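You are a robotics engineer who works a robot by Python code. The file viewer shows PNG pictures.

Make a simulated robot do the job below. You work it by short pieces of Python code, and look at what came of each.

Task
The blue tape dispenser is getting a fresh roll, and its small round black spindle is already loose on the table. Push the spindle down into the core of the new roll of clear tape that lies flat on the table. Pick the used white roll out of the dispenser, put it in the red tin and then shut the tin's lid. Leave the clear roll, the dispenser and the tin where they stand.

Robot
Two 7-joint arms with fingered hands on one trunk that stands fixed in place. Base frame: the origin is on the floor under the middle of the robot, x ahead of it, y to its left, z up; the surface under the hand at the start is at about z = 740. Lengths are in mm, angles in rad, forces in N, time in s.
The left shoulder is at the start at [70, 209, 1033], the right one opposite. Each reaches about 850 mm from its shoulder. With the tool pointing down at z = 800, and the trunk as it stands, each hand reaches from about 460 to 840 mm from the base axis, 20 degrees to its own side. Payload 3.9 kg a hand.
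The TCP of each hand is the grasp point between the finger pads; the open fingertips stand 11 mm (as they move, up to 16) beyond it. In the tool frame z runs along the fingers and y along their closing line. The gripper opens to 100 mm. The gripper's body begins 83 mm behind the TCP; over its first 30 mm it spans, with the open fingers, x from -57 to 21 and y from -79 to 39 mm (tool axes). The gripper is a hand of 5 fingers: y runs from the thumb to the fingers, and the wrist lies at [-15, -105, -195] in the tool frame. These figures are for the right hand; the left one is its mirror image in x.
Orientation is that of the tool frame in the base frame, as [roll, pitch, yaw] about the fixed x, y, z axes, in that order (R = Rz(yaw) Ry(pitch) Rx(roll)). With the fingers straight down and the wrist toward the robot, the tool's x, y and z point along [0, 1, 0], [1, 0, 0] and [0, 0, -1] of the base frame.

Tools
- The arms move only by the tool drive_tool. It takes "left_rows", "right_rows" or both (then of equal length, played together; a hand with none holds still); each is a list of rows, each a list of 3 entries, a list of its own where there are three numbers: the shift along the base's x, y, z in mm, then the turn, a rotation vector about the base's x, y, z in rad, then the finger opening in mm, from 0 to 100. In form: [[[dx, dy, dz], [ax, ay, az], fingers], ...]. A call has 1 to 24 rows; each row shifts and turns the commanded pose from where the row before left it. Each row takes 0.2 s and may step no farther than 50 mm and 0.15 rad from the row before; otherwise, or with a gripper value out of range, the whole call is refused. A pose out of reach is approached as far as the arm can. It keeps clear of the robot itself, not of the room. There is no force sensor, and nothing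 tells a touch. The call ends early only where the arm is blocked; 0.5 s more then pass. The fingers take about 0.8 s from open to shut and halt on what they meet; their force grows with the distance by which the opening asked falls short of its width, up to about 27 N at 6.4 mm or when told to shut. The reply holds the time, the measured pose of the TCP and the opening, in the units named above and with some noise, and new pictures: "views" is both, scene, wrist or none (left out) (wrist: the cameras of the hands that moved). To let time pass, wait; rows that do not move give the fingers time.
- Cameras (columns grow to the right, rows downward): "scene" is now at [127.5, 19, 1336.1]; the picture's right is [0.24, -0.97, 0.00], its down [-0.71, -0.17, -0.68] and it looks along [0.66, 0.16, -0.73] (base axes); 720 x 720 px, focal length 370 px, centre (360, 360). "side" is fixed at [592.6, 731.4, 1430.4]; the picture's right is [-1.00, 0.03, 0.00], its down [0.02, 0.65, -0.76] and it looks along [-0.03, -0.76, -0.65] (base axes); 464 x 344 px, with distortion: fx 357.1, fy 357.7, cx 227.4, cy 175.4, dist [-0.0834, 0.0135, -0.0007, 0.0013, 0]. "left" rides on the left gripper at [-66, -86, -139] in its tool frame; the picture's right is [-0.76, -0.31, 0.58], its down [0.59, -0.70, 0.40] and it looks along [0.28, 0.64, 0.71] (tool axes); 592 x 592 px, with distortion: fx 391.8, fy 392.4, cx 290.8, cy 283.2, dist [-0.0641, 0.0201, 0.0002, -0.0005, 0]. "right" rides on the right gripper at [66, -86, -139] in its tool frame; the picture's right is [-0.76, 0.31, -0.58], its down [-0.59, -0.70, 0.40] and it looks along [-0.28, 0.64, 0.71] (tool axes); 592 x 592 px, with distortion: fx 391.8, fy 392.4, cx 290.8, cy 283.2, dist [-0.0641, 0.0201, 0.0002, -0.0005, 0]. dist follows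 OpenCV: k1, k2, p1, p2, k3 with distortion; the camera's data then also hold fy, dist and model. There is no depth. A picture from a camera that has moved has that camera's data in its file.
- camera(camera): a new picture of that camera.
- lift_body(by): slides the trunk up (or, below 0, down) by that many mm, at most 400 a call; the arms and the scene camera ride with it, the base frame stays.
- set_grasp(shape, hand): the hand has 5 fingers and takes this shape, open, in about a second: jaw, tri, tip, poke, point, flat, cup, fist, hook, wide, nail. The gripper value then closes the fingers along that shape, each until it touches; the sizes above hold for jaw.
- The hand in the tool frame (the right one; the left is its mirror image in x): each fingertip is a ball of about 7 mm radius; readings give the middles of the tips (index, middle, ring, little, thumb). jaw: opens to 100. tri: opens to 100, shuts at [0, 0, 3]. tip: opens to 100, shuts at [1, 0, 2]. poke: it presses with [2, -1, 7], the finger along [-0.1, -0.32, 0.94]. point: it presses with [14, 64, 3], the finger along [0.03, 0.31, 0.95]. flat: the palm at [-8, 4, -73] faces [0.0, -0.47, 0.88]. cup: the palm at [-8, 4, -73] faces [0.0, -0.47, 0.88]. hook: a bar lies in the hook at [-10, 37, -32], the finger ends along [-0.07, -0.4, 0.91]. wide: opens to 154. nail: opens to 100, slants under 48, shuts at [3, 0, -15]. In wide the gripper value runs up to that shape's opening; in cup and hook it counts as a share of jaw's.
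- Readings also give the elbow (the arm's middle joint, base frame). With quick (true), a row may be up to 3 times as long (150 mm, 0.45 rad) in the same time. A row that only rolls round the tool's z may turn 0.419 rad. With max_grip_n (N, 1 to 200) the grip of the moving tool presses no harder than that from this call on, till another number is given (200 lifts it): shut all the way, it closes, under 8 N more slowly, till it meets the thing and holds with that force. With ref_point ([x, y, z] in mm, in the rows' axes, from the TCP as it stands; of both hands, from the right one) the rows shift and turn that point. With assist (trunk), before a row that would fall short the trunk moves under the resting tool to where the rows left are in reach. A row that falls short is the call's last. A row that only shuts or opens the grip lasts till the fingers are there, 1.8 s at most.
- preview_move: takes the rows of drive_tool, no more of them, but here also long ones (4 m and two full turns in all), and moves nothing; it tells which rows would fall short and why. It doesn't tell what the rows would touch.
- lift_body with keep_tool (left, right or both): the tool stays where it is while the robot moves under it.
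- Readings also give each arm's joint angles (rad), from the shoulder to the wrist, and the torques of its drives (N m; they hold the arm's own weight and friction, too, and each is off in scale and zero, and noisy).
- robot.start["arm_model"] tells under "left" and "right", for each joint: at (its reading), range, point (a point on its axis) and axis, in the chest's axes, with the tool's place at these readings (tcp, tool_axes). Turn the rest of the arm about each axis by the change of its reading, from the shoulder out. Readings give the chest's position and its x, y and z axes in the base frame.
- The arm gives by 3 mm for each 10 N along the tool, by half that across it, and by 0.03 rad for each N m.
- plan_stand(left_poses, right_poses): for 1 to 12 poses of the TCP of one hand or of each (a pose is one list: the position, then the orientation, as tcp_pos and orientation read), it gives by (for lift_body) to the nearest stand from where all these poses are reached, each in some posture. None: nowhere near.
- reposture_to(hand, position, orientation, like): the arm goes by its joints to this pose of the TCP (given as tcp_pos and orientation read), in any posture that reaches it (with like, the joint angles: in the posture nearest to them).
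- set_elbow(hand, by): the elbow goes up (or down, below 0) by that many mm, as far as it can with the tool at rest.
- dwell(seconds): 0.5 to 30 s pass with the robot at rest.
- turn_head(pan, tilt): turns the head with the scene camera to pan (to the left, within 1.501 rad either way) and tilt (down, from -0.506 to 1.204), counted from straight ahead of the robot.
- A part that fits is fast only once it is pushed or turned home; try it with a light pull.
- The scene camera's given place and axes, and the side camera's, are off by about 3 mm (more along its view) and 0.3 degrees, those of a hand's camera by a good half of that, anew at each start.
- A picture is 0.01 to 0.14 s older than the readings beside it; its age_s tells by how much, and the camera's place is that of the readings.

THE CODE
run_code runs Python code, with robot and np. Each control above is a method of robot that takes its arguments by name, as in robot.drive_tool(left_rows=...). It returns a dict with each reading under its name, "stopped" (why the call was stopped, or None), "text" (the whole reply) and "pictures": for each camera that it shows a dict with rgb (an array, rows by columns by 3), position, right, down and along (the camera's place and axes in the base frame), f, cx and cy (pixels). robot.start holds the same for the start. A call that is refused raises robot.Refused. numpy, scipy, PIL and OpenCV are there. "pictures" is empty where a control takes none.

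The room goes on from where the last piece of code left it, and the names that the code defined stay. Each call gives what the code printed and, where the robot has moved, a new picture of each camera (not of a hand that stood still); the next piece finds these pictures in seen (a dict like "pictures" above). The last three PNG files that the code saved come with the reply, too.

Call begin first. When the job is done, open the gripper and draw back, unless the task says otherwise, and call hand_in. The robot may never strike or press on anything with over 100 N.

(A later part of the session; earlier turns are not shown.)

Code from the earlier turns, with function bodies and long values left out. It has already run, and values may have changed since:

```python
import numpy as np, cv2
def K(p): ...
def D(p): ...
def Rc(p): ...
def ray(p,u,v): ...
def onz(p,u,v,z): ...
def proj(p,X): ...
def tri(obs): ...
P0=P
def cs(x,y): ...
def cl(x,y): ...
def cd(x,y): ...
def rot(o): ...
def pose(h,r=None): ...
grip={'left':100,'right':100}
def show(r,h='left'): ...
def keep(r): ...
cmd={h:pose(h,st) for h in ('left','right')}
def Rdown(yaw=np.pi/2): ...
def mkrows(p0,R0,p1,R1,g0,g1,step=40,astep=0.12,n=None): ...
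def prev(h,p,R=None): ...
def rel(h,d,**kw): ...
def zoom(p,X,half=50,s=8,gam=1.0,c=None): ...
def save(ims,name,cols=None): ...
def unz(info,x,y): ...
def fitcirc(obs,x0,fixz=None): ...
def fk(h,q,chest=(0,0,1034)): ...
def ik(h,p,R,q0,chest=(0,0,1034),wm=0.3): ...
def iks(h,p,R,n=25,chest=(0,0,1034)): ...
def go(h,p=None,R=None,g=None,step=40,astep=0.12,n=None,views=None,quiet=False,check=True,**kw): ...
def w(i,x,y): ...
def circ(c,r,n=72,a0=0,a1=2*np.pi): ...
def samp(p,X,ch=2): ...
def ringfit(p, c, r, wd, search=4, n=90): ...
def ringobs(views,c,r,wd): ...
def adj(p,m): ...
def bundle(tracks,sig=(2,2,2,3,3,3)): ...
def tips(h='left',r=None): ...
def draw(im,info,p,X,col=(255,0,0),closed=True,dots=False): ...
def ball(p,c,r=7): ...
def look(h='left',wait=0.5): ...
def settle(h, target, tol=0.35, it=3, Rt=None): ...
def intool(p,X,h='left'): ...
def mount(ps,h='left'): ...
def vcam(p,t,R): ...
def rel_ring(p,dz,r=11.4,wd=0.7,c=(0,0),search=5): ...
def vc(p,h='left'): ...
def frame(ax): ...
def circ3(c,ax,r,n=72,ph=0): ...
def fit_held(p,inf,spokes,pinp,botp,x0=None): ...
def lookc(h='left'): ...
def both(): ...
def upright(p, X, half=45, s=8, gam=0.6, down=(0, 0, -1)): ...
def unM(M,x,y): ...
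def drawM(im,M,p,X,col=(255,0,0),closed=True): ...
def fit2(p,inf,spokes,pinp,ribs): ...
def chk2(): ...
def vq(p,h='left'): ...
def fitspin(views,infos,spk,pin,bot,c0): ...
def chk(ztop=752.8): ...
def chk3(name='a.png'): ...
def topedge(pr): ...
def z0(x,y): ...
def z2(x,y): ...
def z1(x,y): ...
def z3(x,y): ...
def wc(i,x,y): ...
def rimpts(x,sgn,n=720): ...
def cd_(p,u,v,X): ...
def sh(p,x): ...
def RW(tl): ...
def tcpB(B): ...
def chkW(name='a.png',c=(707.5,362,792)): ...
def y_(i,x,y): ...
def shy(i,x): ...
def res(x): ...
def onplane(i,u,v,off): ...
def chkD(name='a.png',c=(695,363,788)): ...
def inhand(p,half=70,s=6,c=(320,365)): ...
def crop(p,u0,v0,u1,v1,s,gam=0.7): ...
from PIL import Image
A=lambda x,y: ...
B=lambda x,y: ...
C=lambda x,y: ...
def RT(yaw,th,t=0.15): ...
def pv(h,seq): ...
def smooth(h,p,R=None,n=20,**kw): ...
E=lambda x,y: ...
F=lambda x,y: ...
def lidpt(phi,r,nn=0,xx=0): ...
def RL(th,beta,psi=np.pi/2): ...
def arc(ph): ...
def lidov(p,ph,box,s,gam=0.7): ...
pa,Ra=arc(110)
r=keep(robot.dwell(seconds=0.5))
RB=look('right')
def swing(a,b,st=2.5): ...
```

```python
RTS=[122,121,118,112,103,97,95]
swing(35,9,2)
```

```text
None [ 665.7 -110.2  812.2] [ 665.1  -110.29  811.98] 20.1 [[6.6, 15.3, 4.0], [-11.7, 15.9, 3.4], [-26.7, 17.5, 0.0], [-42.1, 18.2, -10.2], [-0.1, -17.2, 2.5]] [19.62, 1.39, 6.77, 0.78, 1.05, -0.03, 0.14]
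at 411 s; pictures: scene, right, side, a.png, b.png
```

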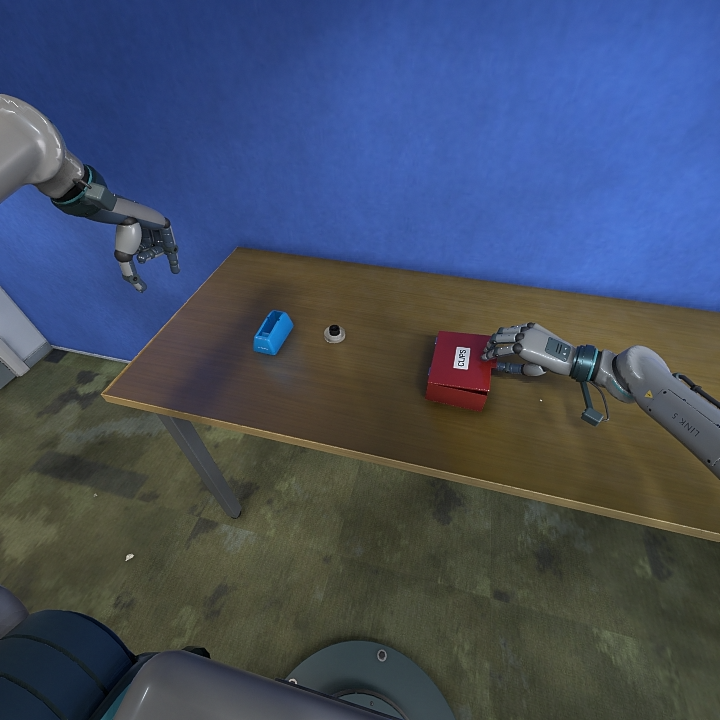

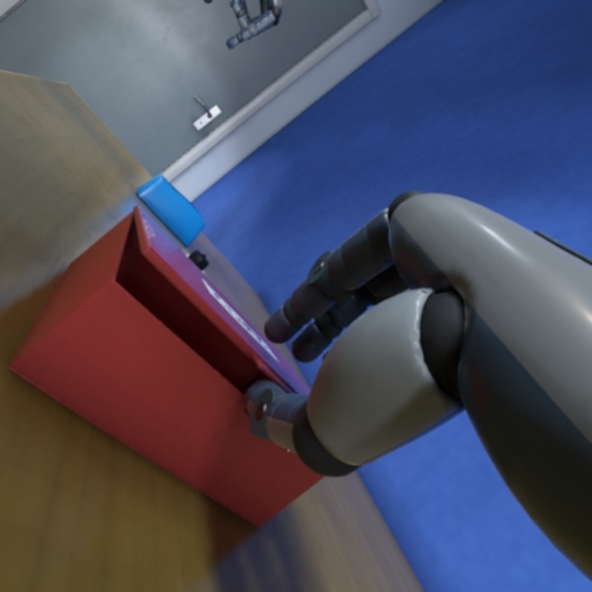

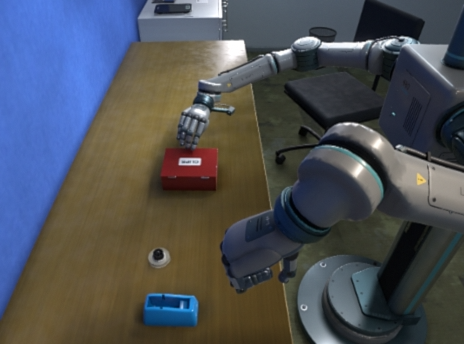

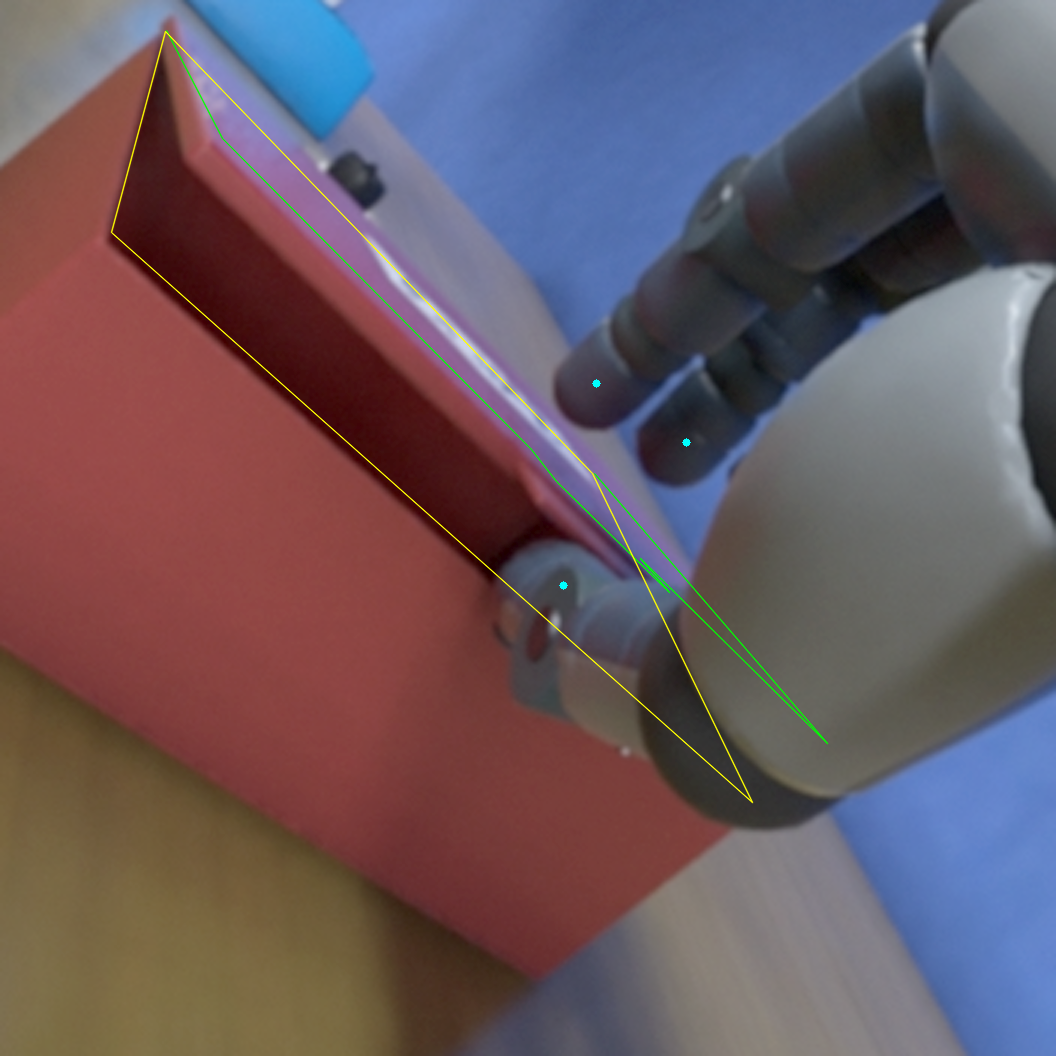

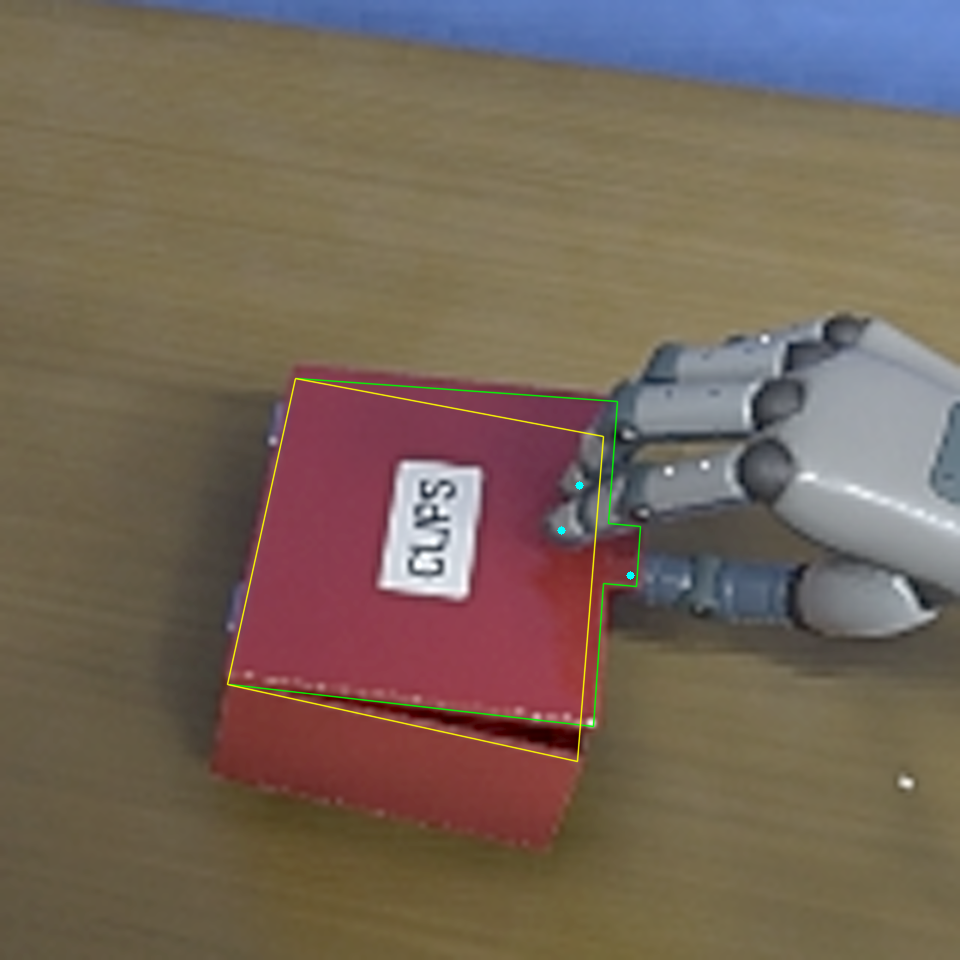

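```python
swing(9,0,1.2)
r=rel('right',[0,-0.5,-1.5],step=1.5,quiet=True)
print(tips('right'),r['right_joint torques'])
Image.fromarray(crop(look('right'),0,170,352,522,3)).save('a.png')
```

```text
None [ 665.4 -112.5  794.5] [ 665.   -112.4   793.23] 20.0 [[6.6, 15.3, 4.0], [-11.7, 15.9, 3.4], [-26.7, 17.5, 0.0], [-42.1, 18.2, -10.2], [-0.1, -17.2, 2.5]] [18.83, 1.98, 6.31, 1.14, 0.94, 0.03, 0.1]
[[ 660.5   -96.58  798.08]
 [ 677.87 -102.25  802.19]
 [ 690.98 -106.91  808.95]
 [ 702.21 -116.64  819.94]
 [ 665.56 -124.24  777.78]] [17.76, 1.7, 6.35, 0.57, 0.9, -0.11, 0.06]
at 415 s; pictures: scene, right, side, b.png, a.png
```

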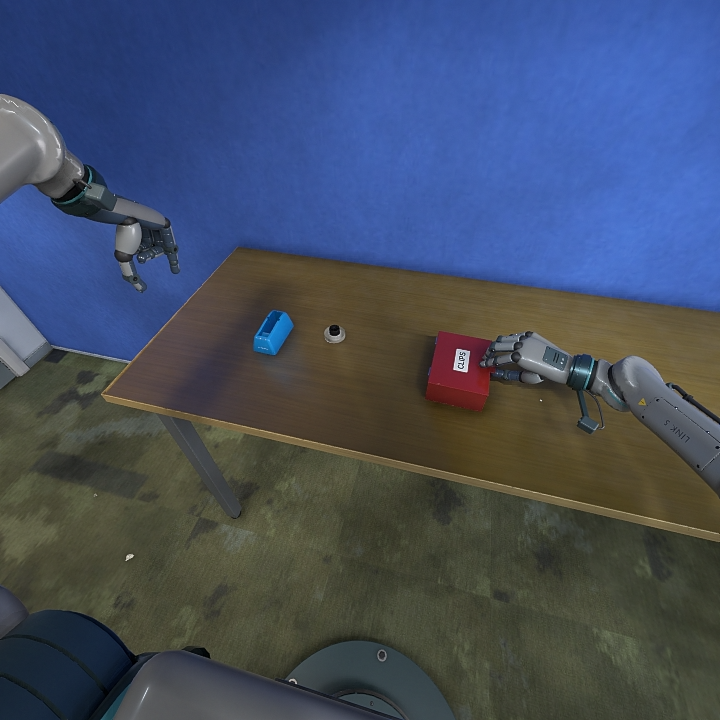

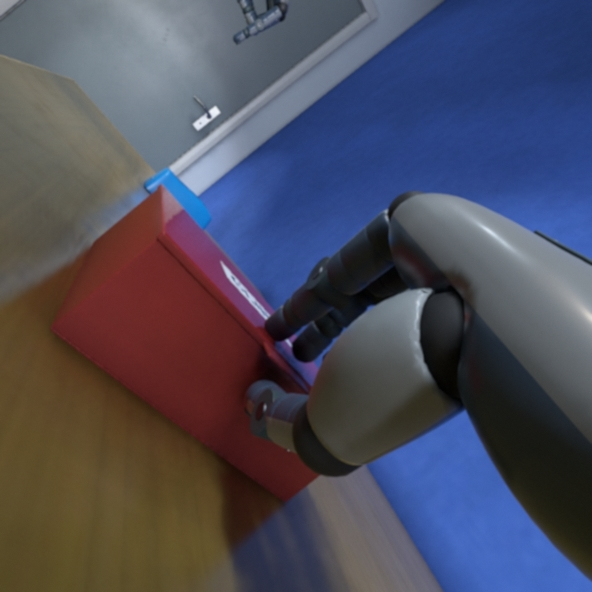

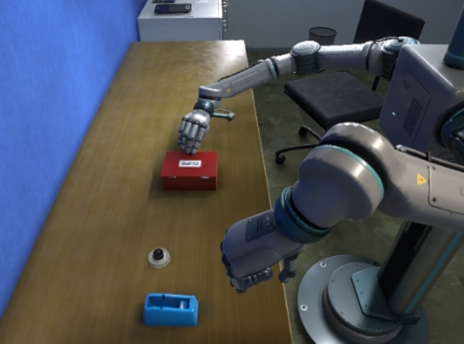

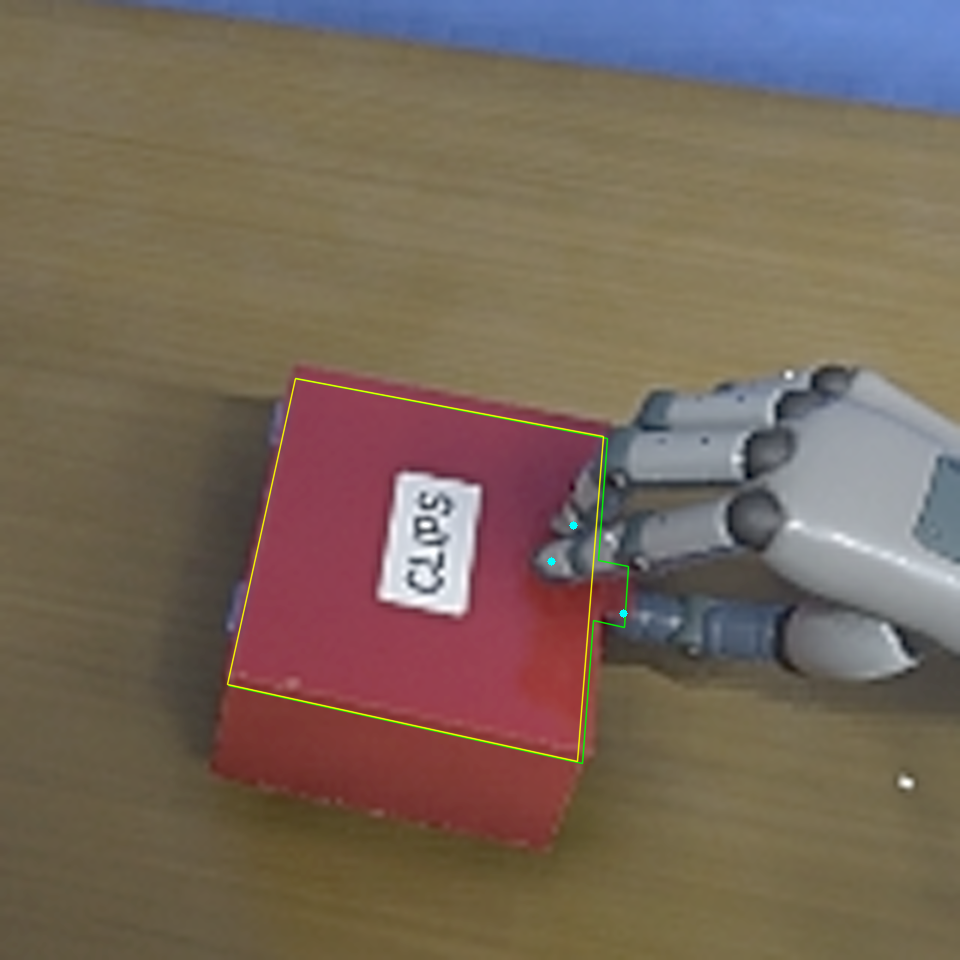

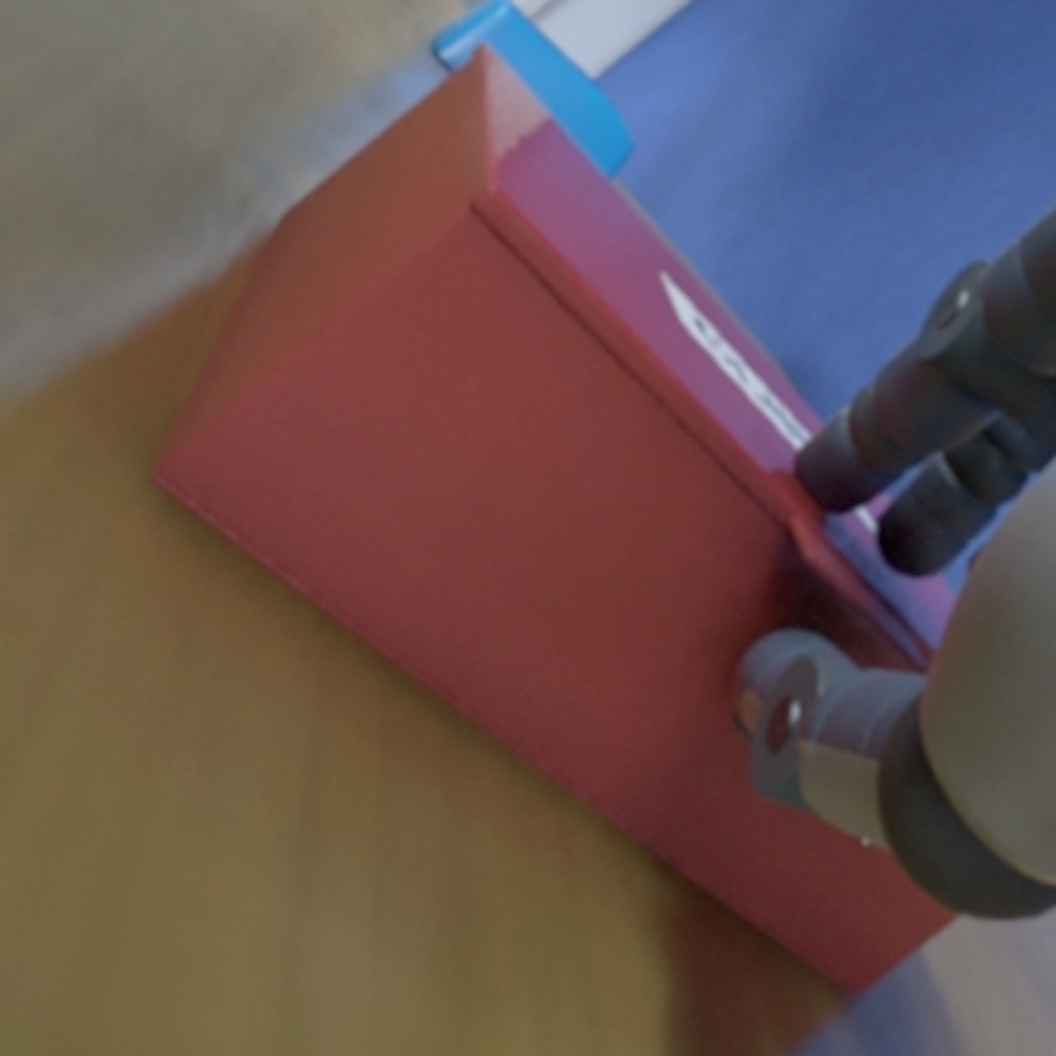

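```python
r=rel('right',[0,0,-3],step=1,quiet=True); r=keep(robot.dwell(seconds=0.5))
print(tips('right')[[0,1,4]],r['right_joint torques'],r['right_fingertips'])
r=rel('right',[0,0,5.5],step=2,quiet=True)
r=go('right',g=36,n=1,quiet=True)
r=rel('right',[0,-25,3],step=6,quiet=True)
print(tips('right')[[0,1,4]])
r=rel('right',[0,-45,8],step=12,quiet=True)
pr=look('right')
im,M=upright(pr,(650,-110,785),130,4,0.7); Image.fromarray(im).save('a.png')
```

```text
[[ 662.51  -95.18  798.61]
 [ 678.67 -100.93  802.37]
 [ 666.36 -122.75  777.81]] [15.7, 3.08, 4.16, 0.72, -0.01, -0.17, 0.02] [[5.8, 17.0, 4.4], [-11.7, 15.9, 3.4], [-26.7, 17.5, 0.0], [-42.1, 18.2, -10.2], [-0.1, -17.2, 2.5]]
[[ 661.24 -115.03  810.37]
 [ 677.91 -118.9   814.94]
 [ 664.81 -153.78  777.25]]
at 422 s; pictures: scene, right, side, a.png
```

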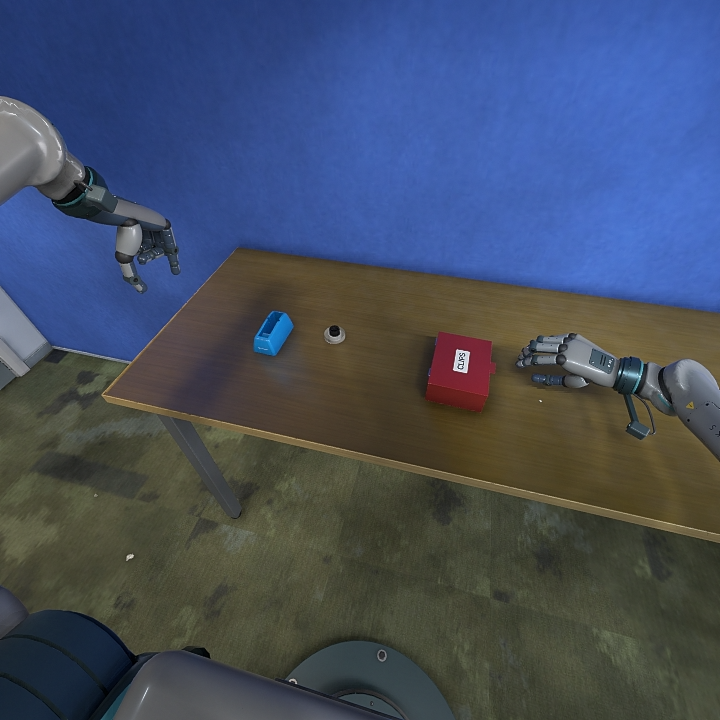

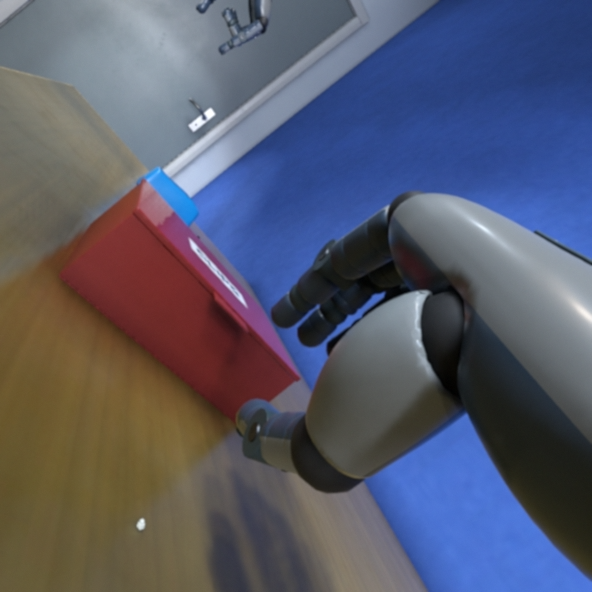

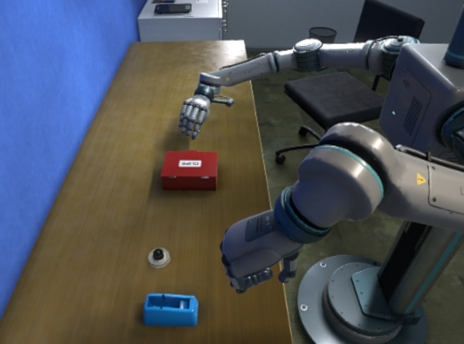

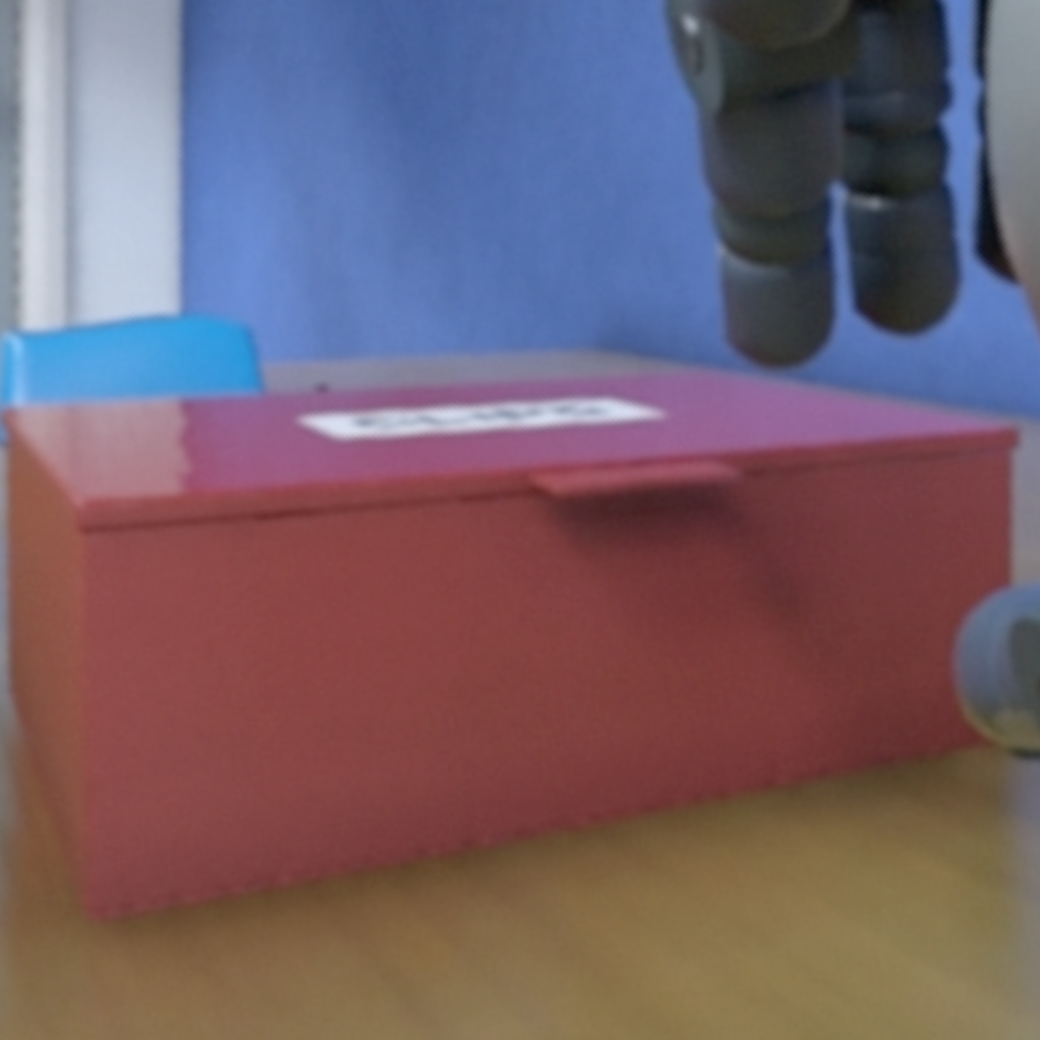

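```python
r=smooth('right',[620,-270,990],RL(0.4,0.3),n=14)
go('right',g=100,n=1,quiet=True); go('left',g=100,n=1,quiet=True)
r=keep(robot.dwell(seconds=2))
s=look('scene'); d=look('side'); l=look('left')
save([crop(P0['scene'],230,270,530,430,4,0.8),crop(s,230,270,530,430,4,0.8)],'a.png',1)
save([crop(P0['side'],120,130,250,340,4,0.8),crop(d,120,130,250,340,4,0.8)],'b.png',2)
Image.fromarray(crop(l,330,80,530,300,5,0.7)).save('c.png')
print(r['left_width'],r['right_width'],pose('left')[0],pose('right')[0])
```

```text
100.2 98.5 [538.9 448.8 999.3] [ 619.5 -269.   988.4]
at 430 s; pictures: scene, right, left, side, a.png, b.png, c.png
```

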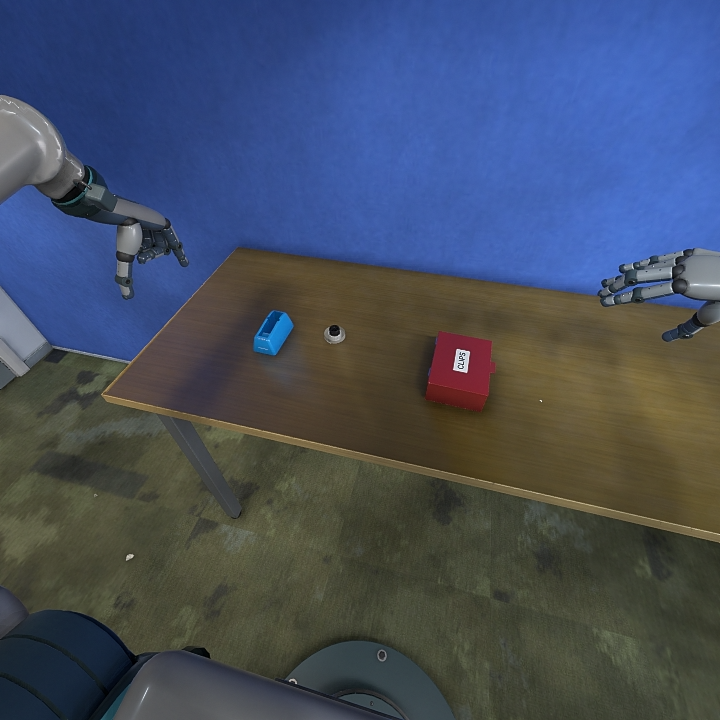

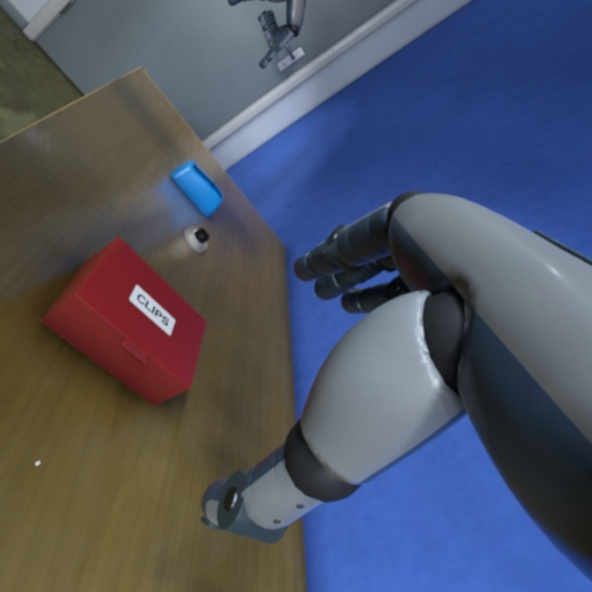

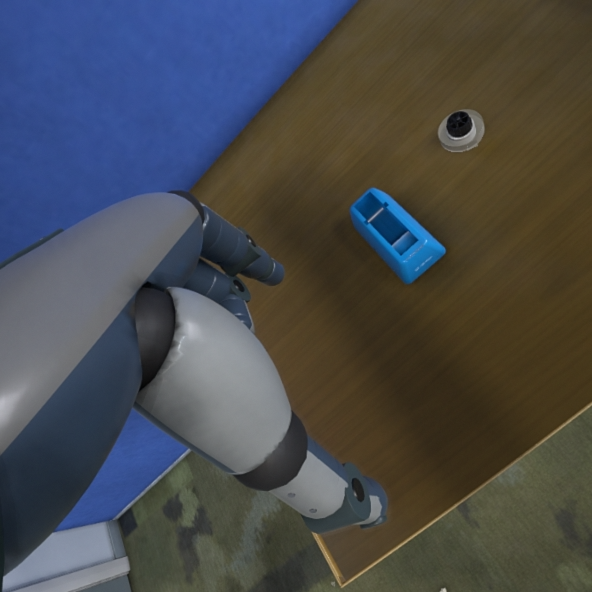

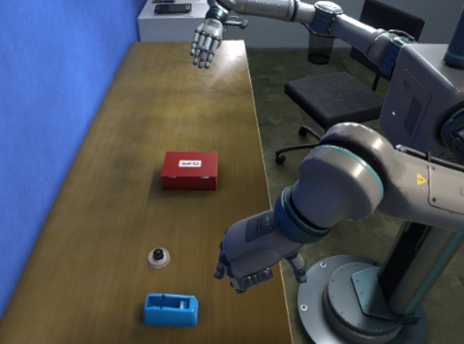

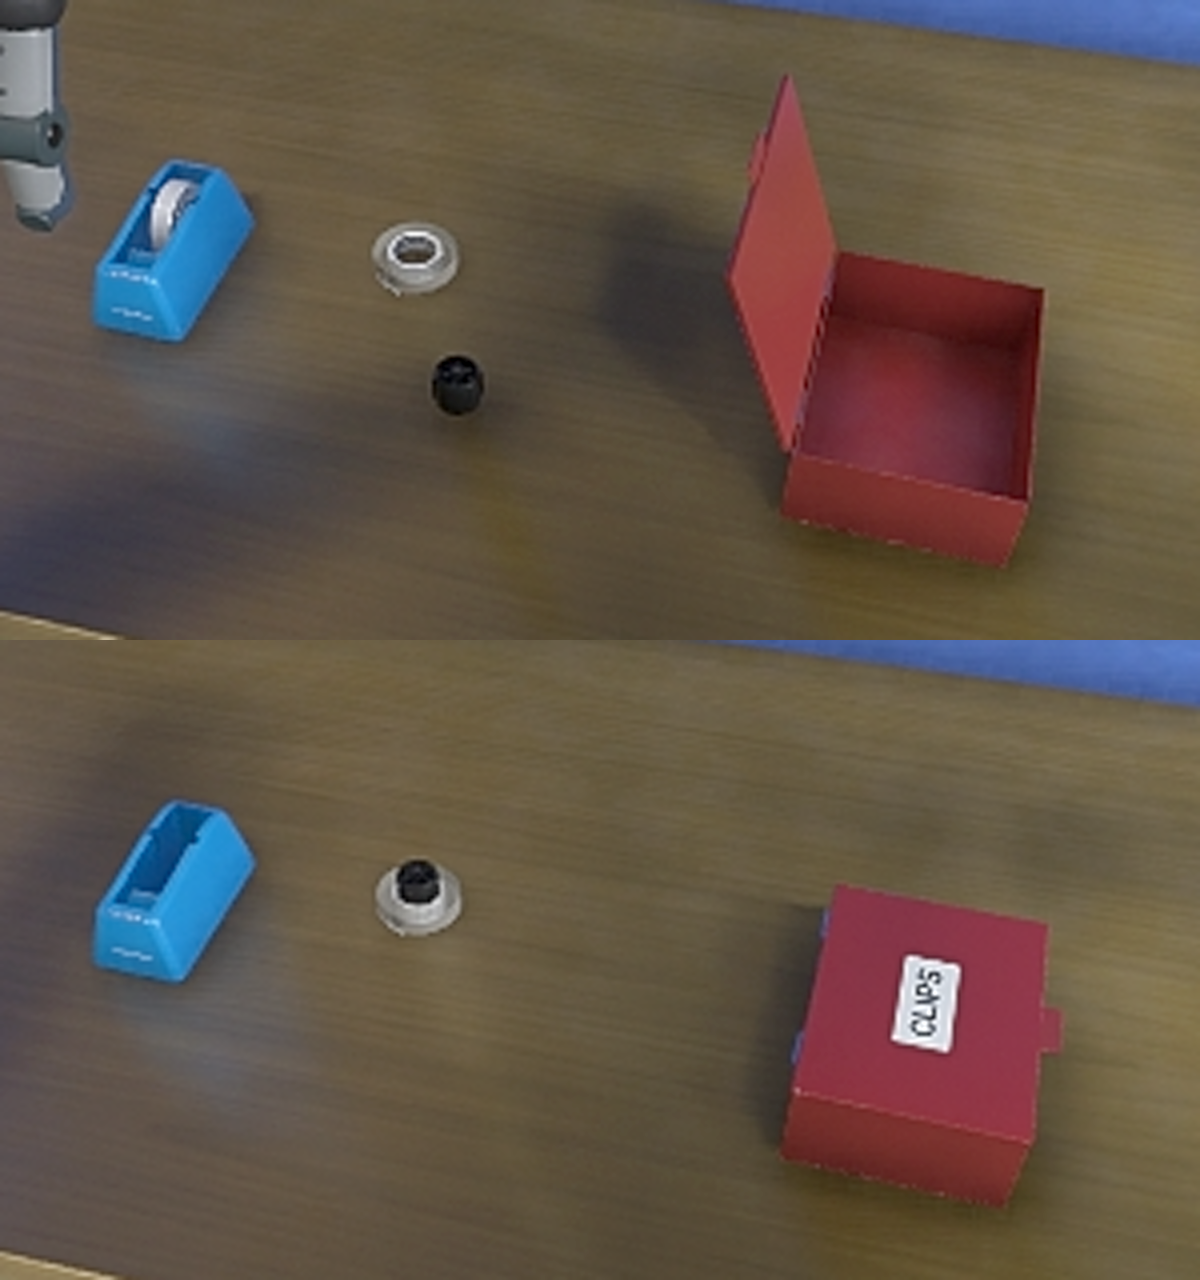

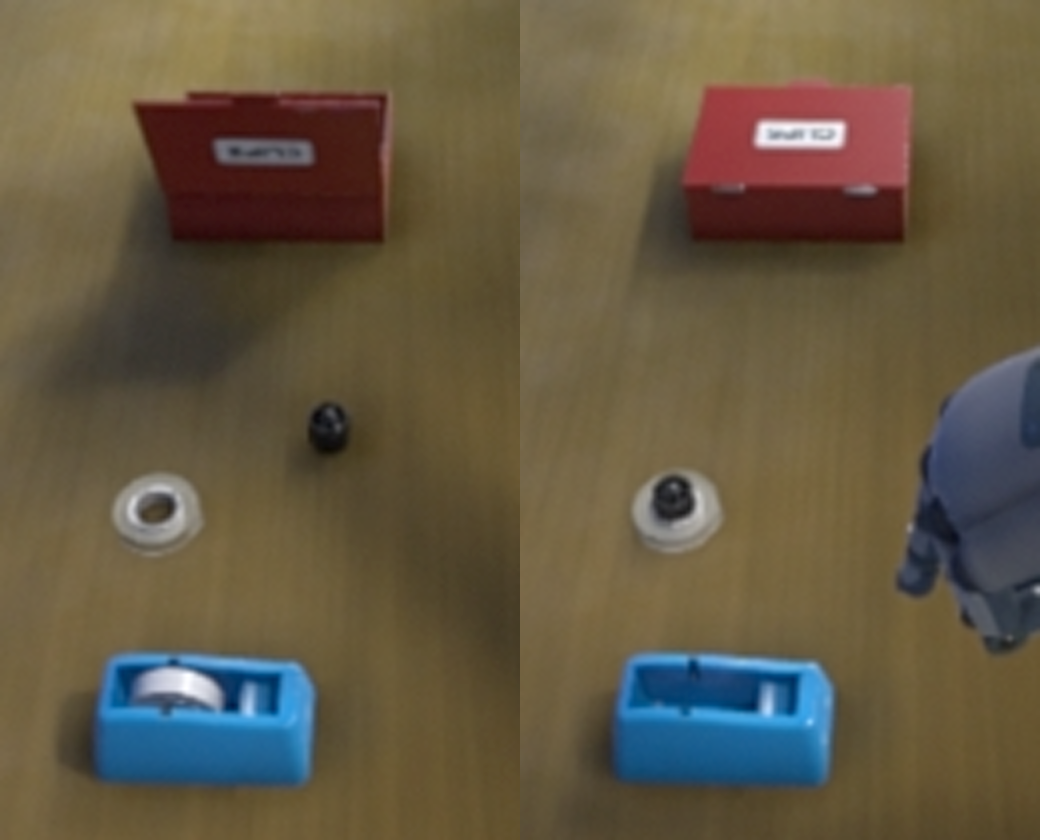

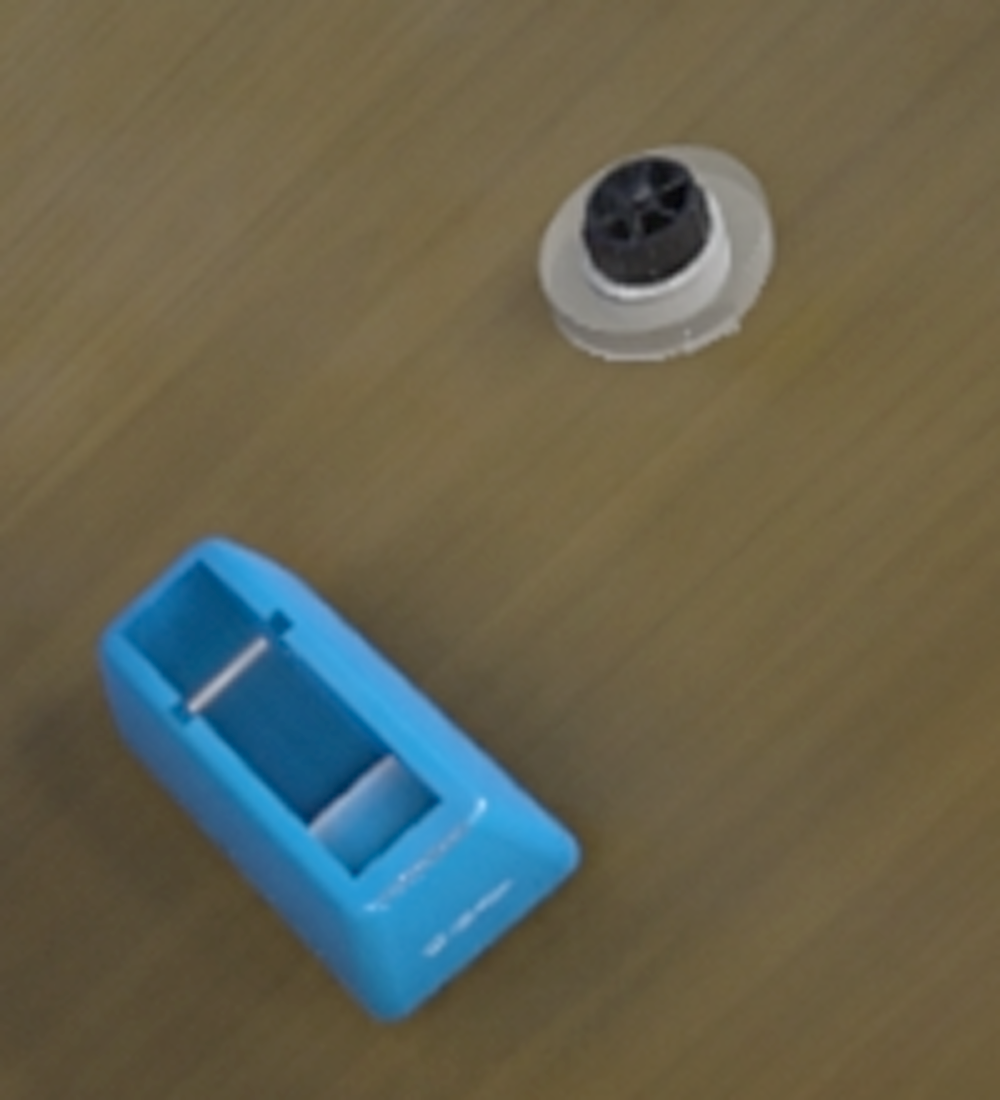

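Request:
hand_in()

```text
Handed in.
```

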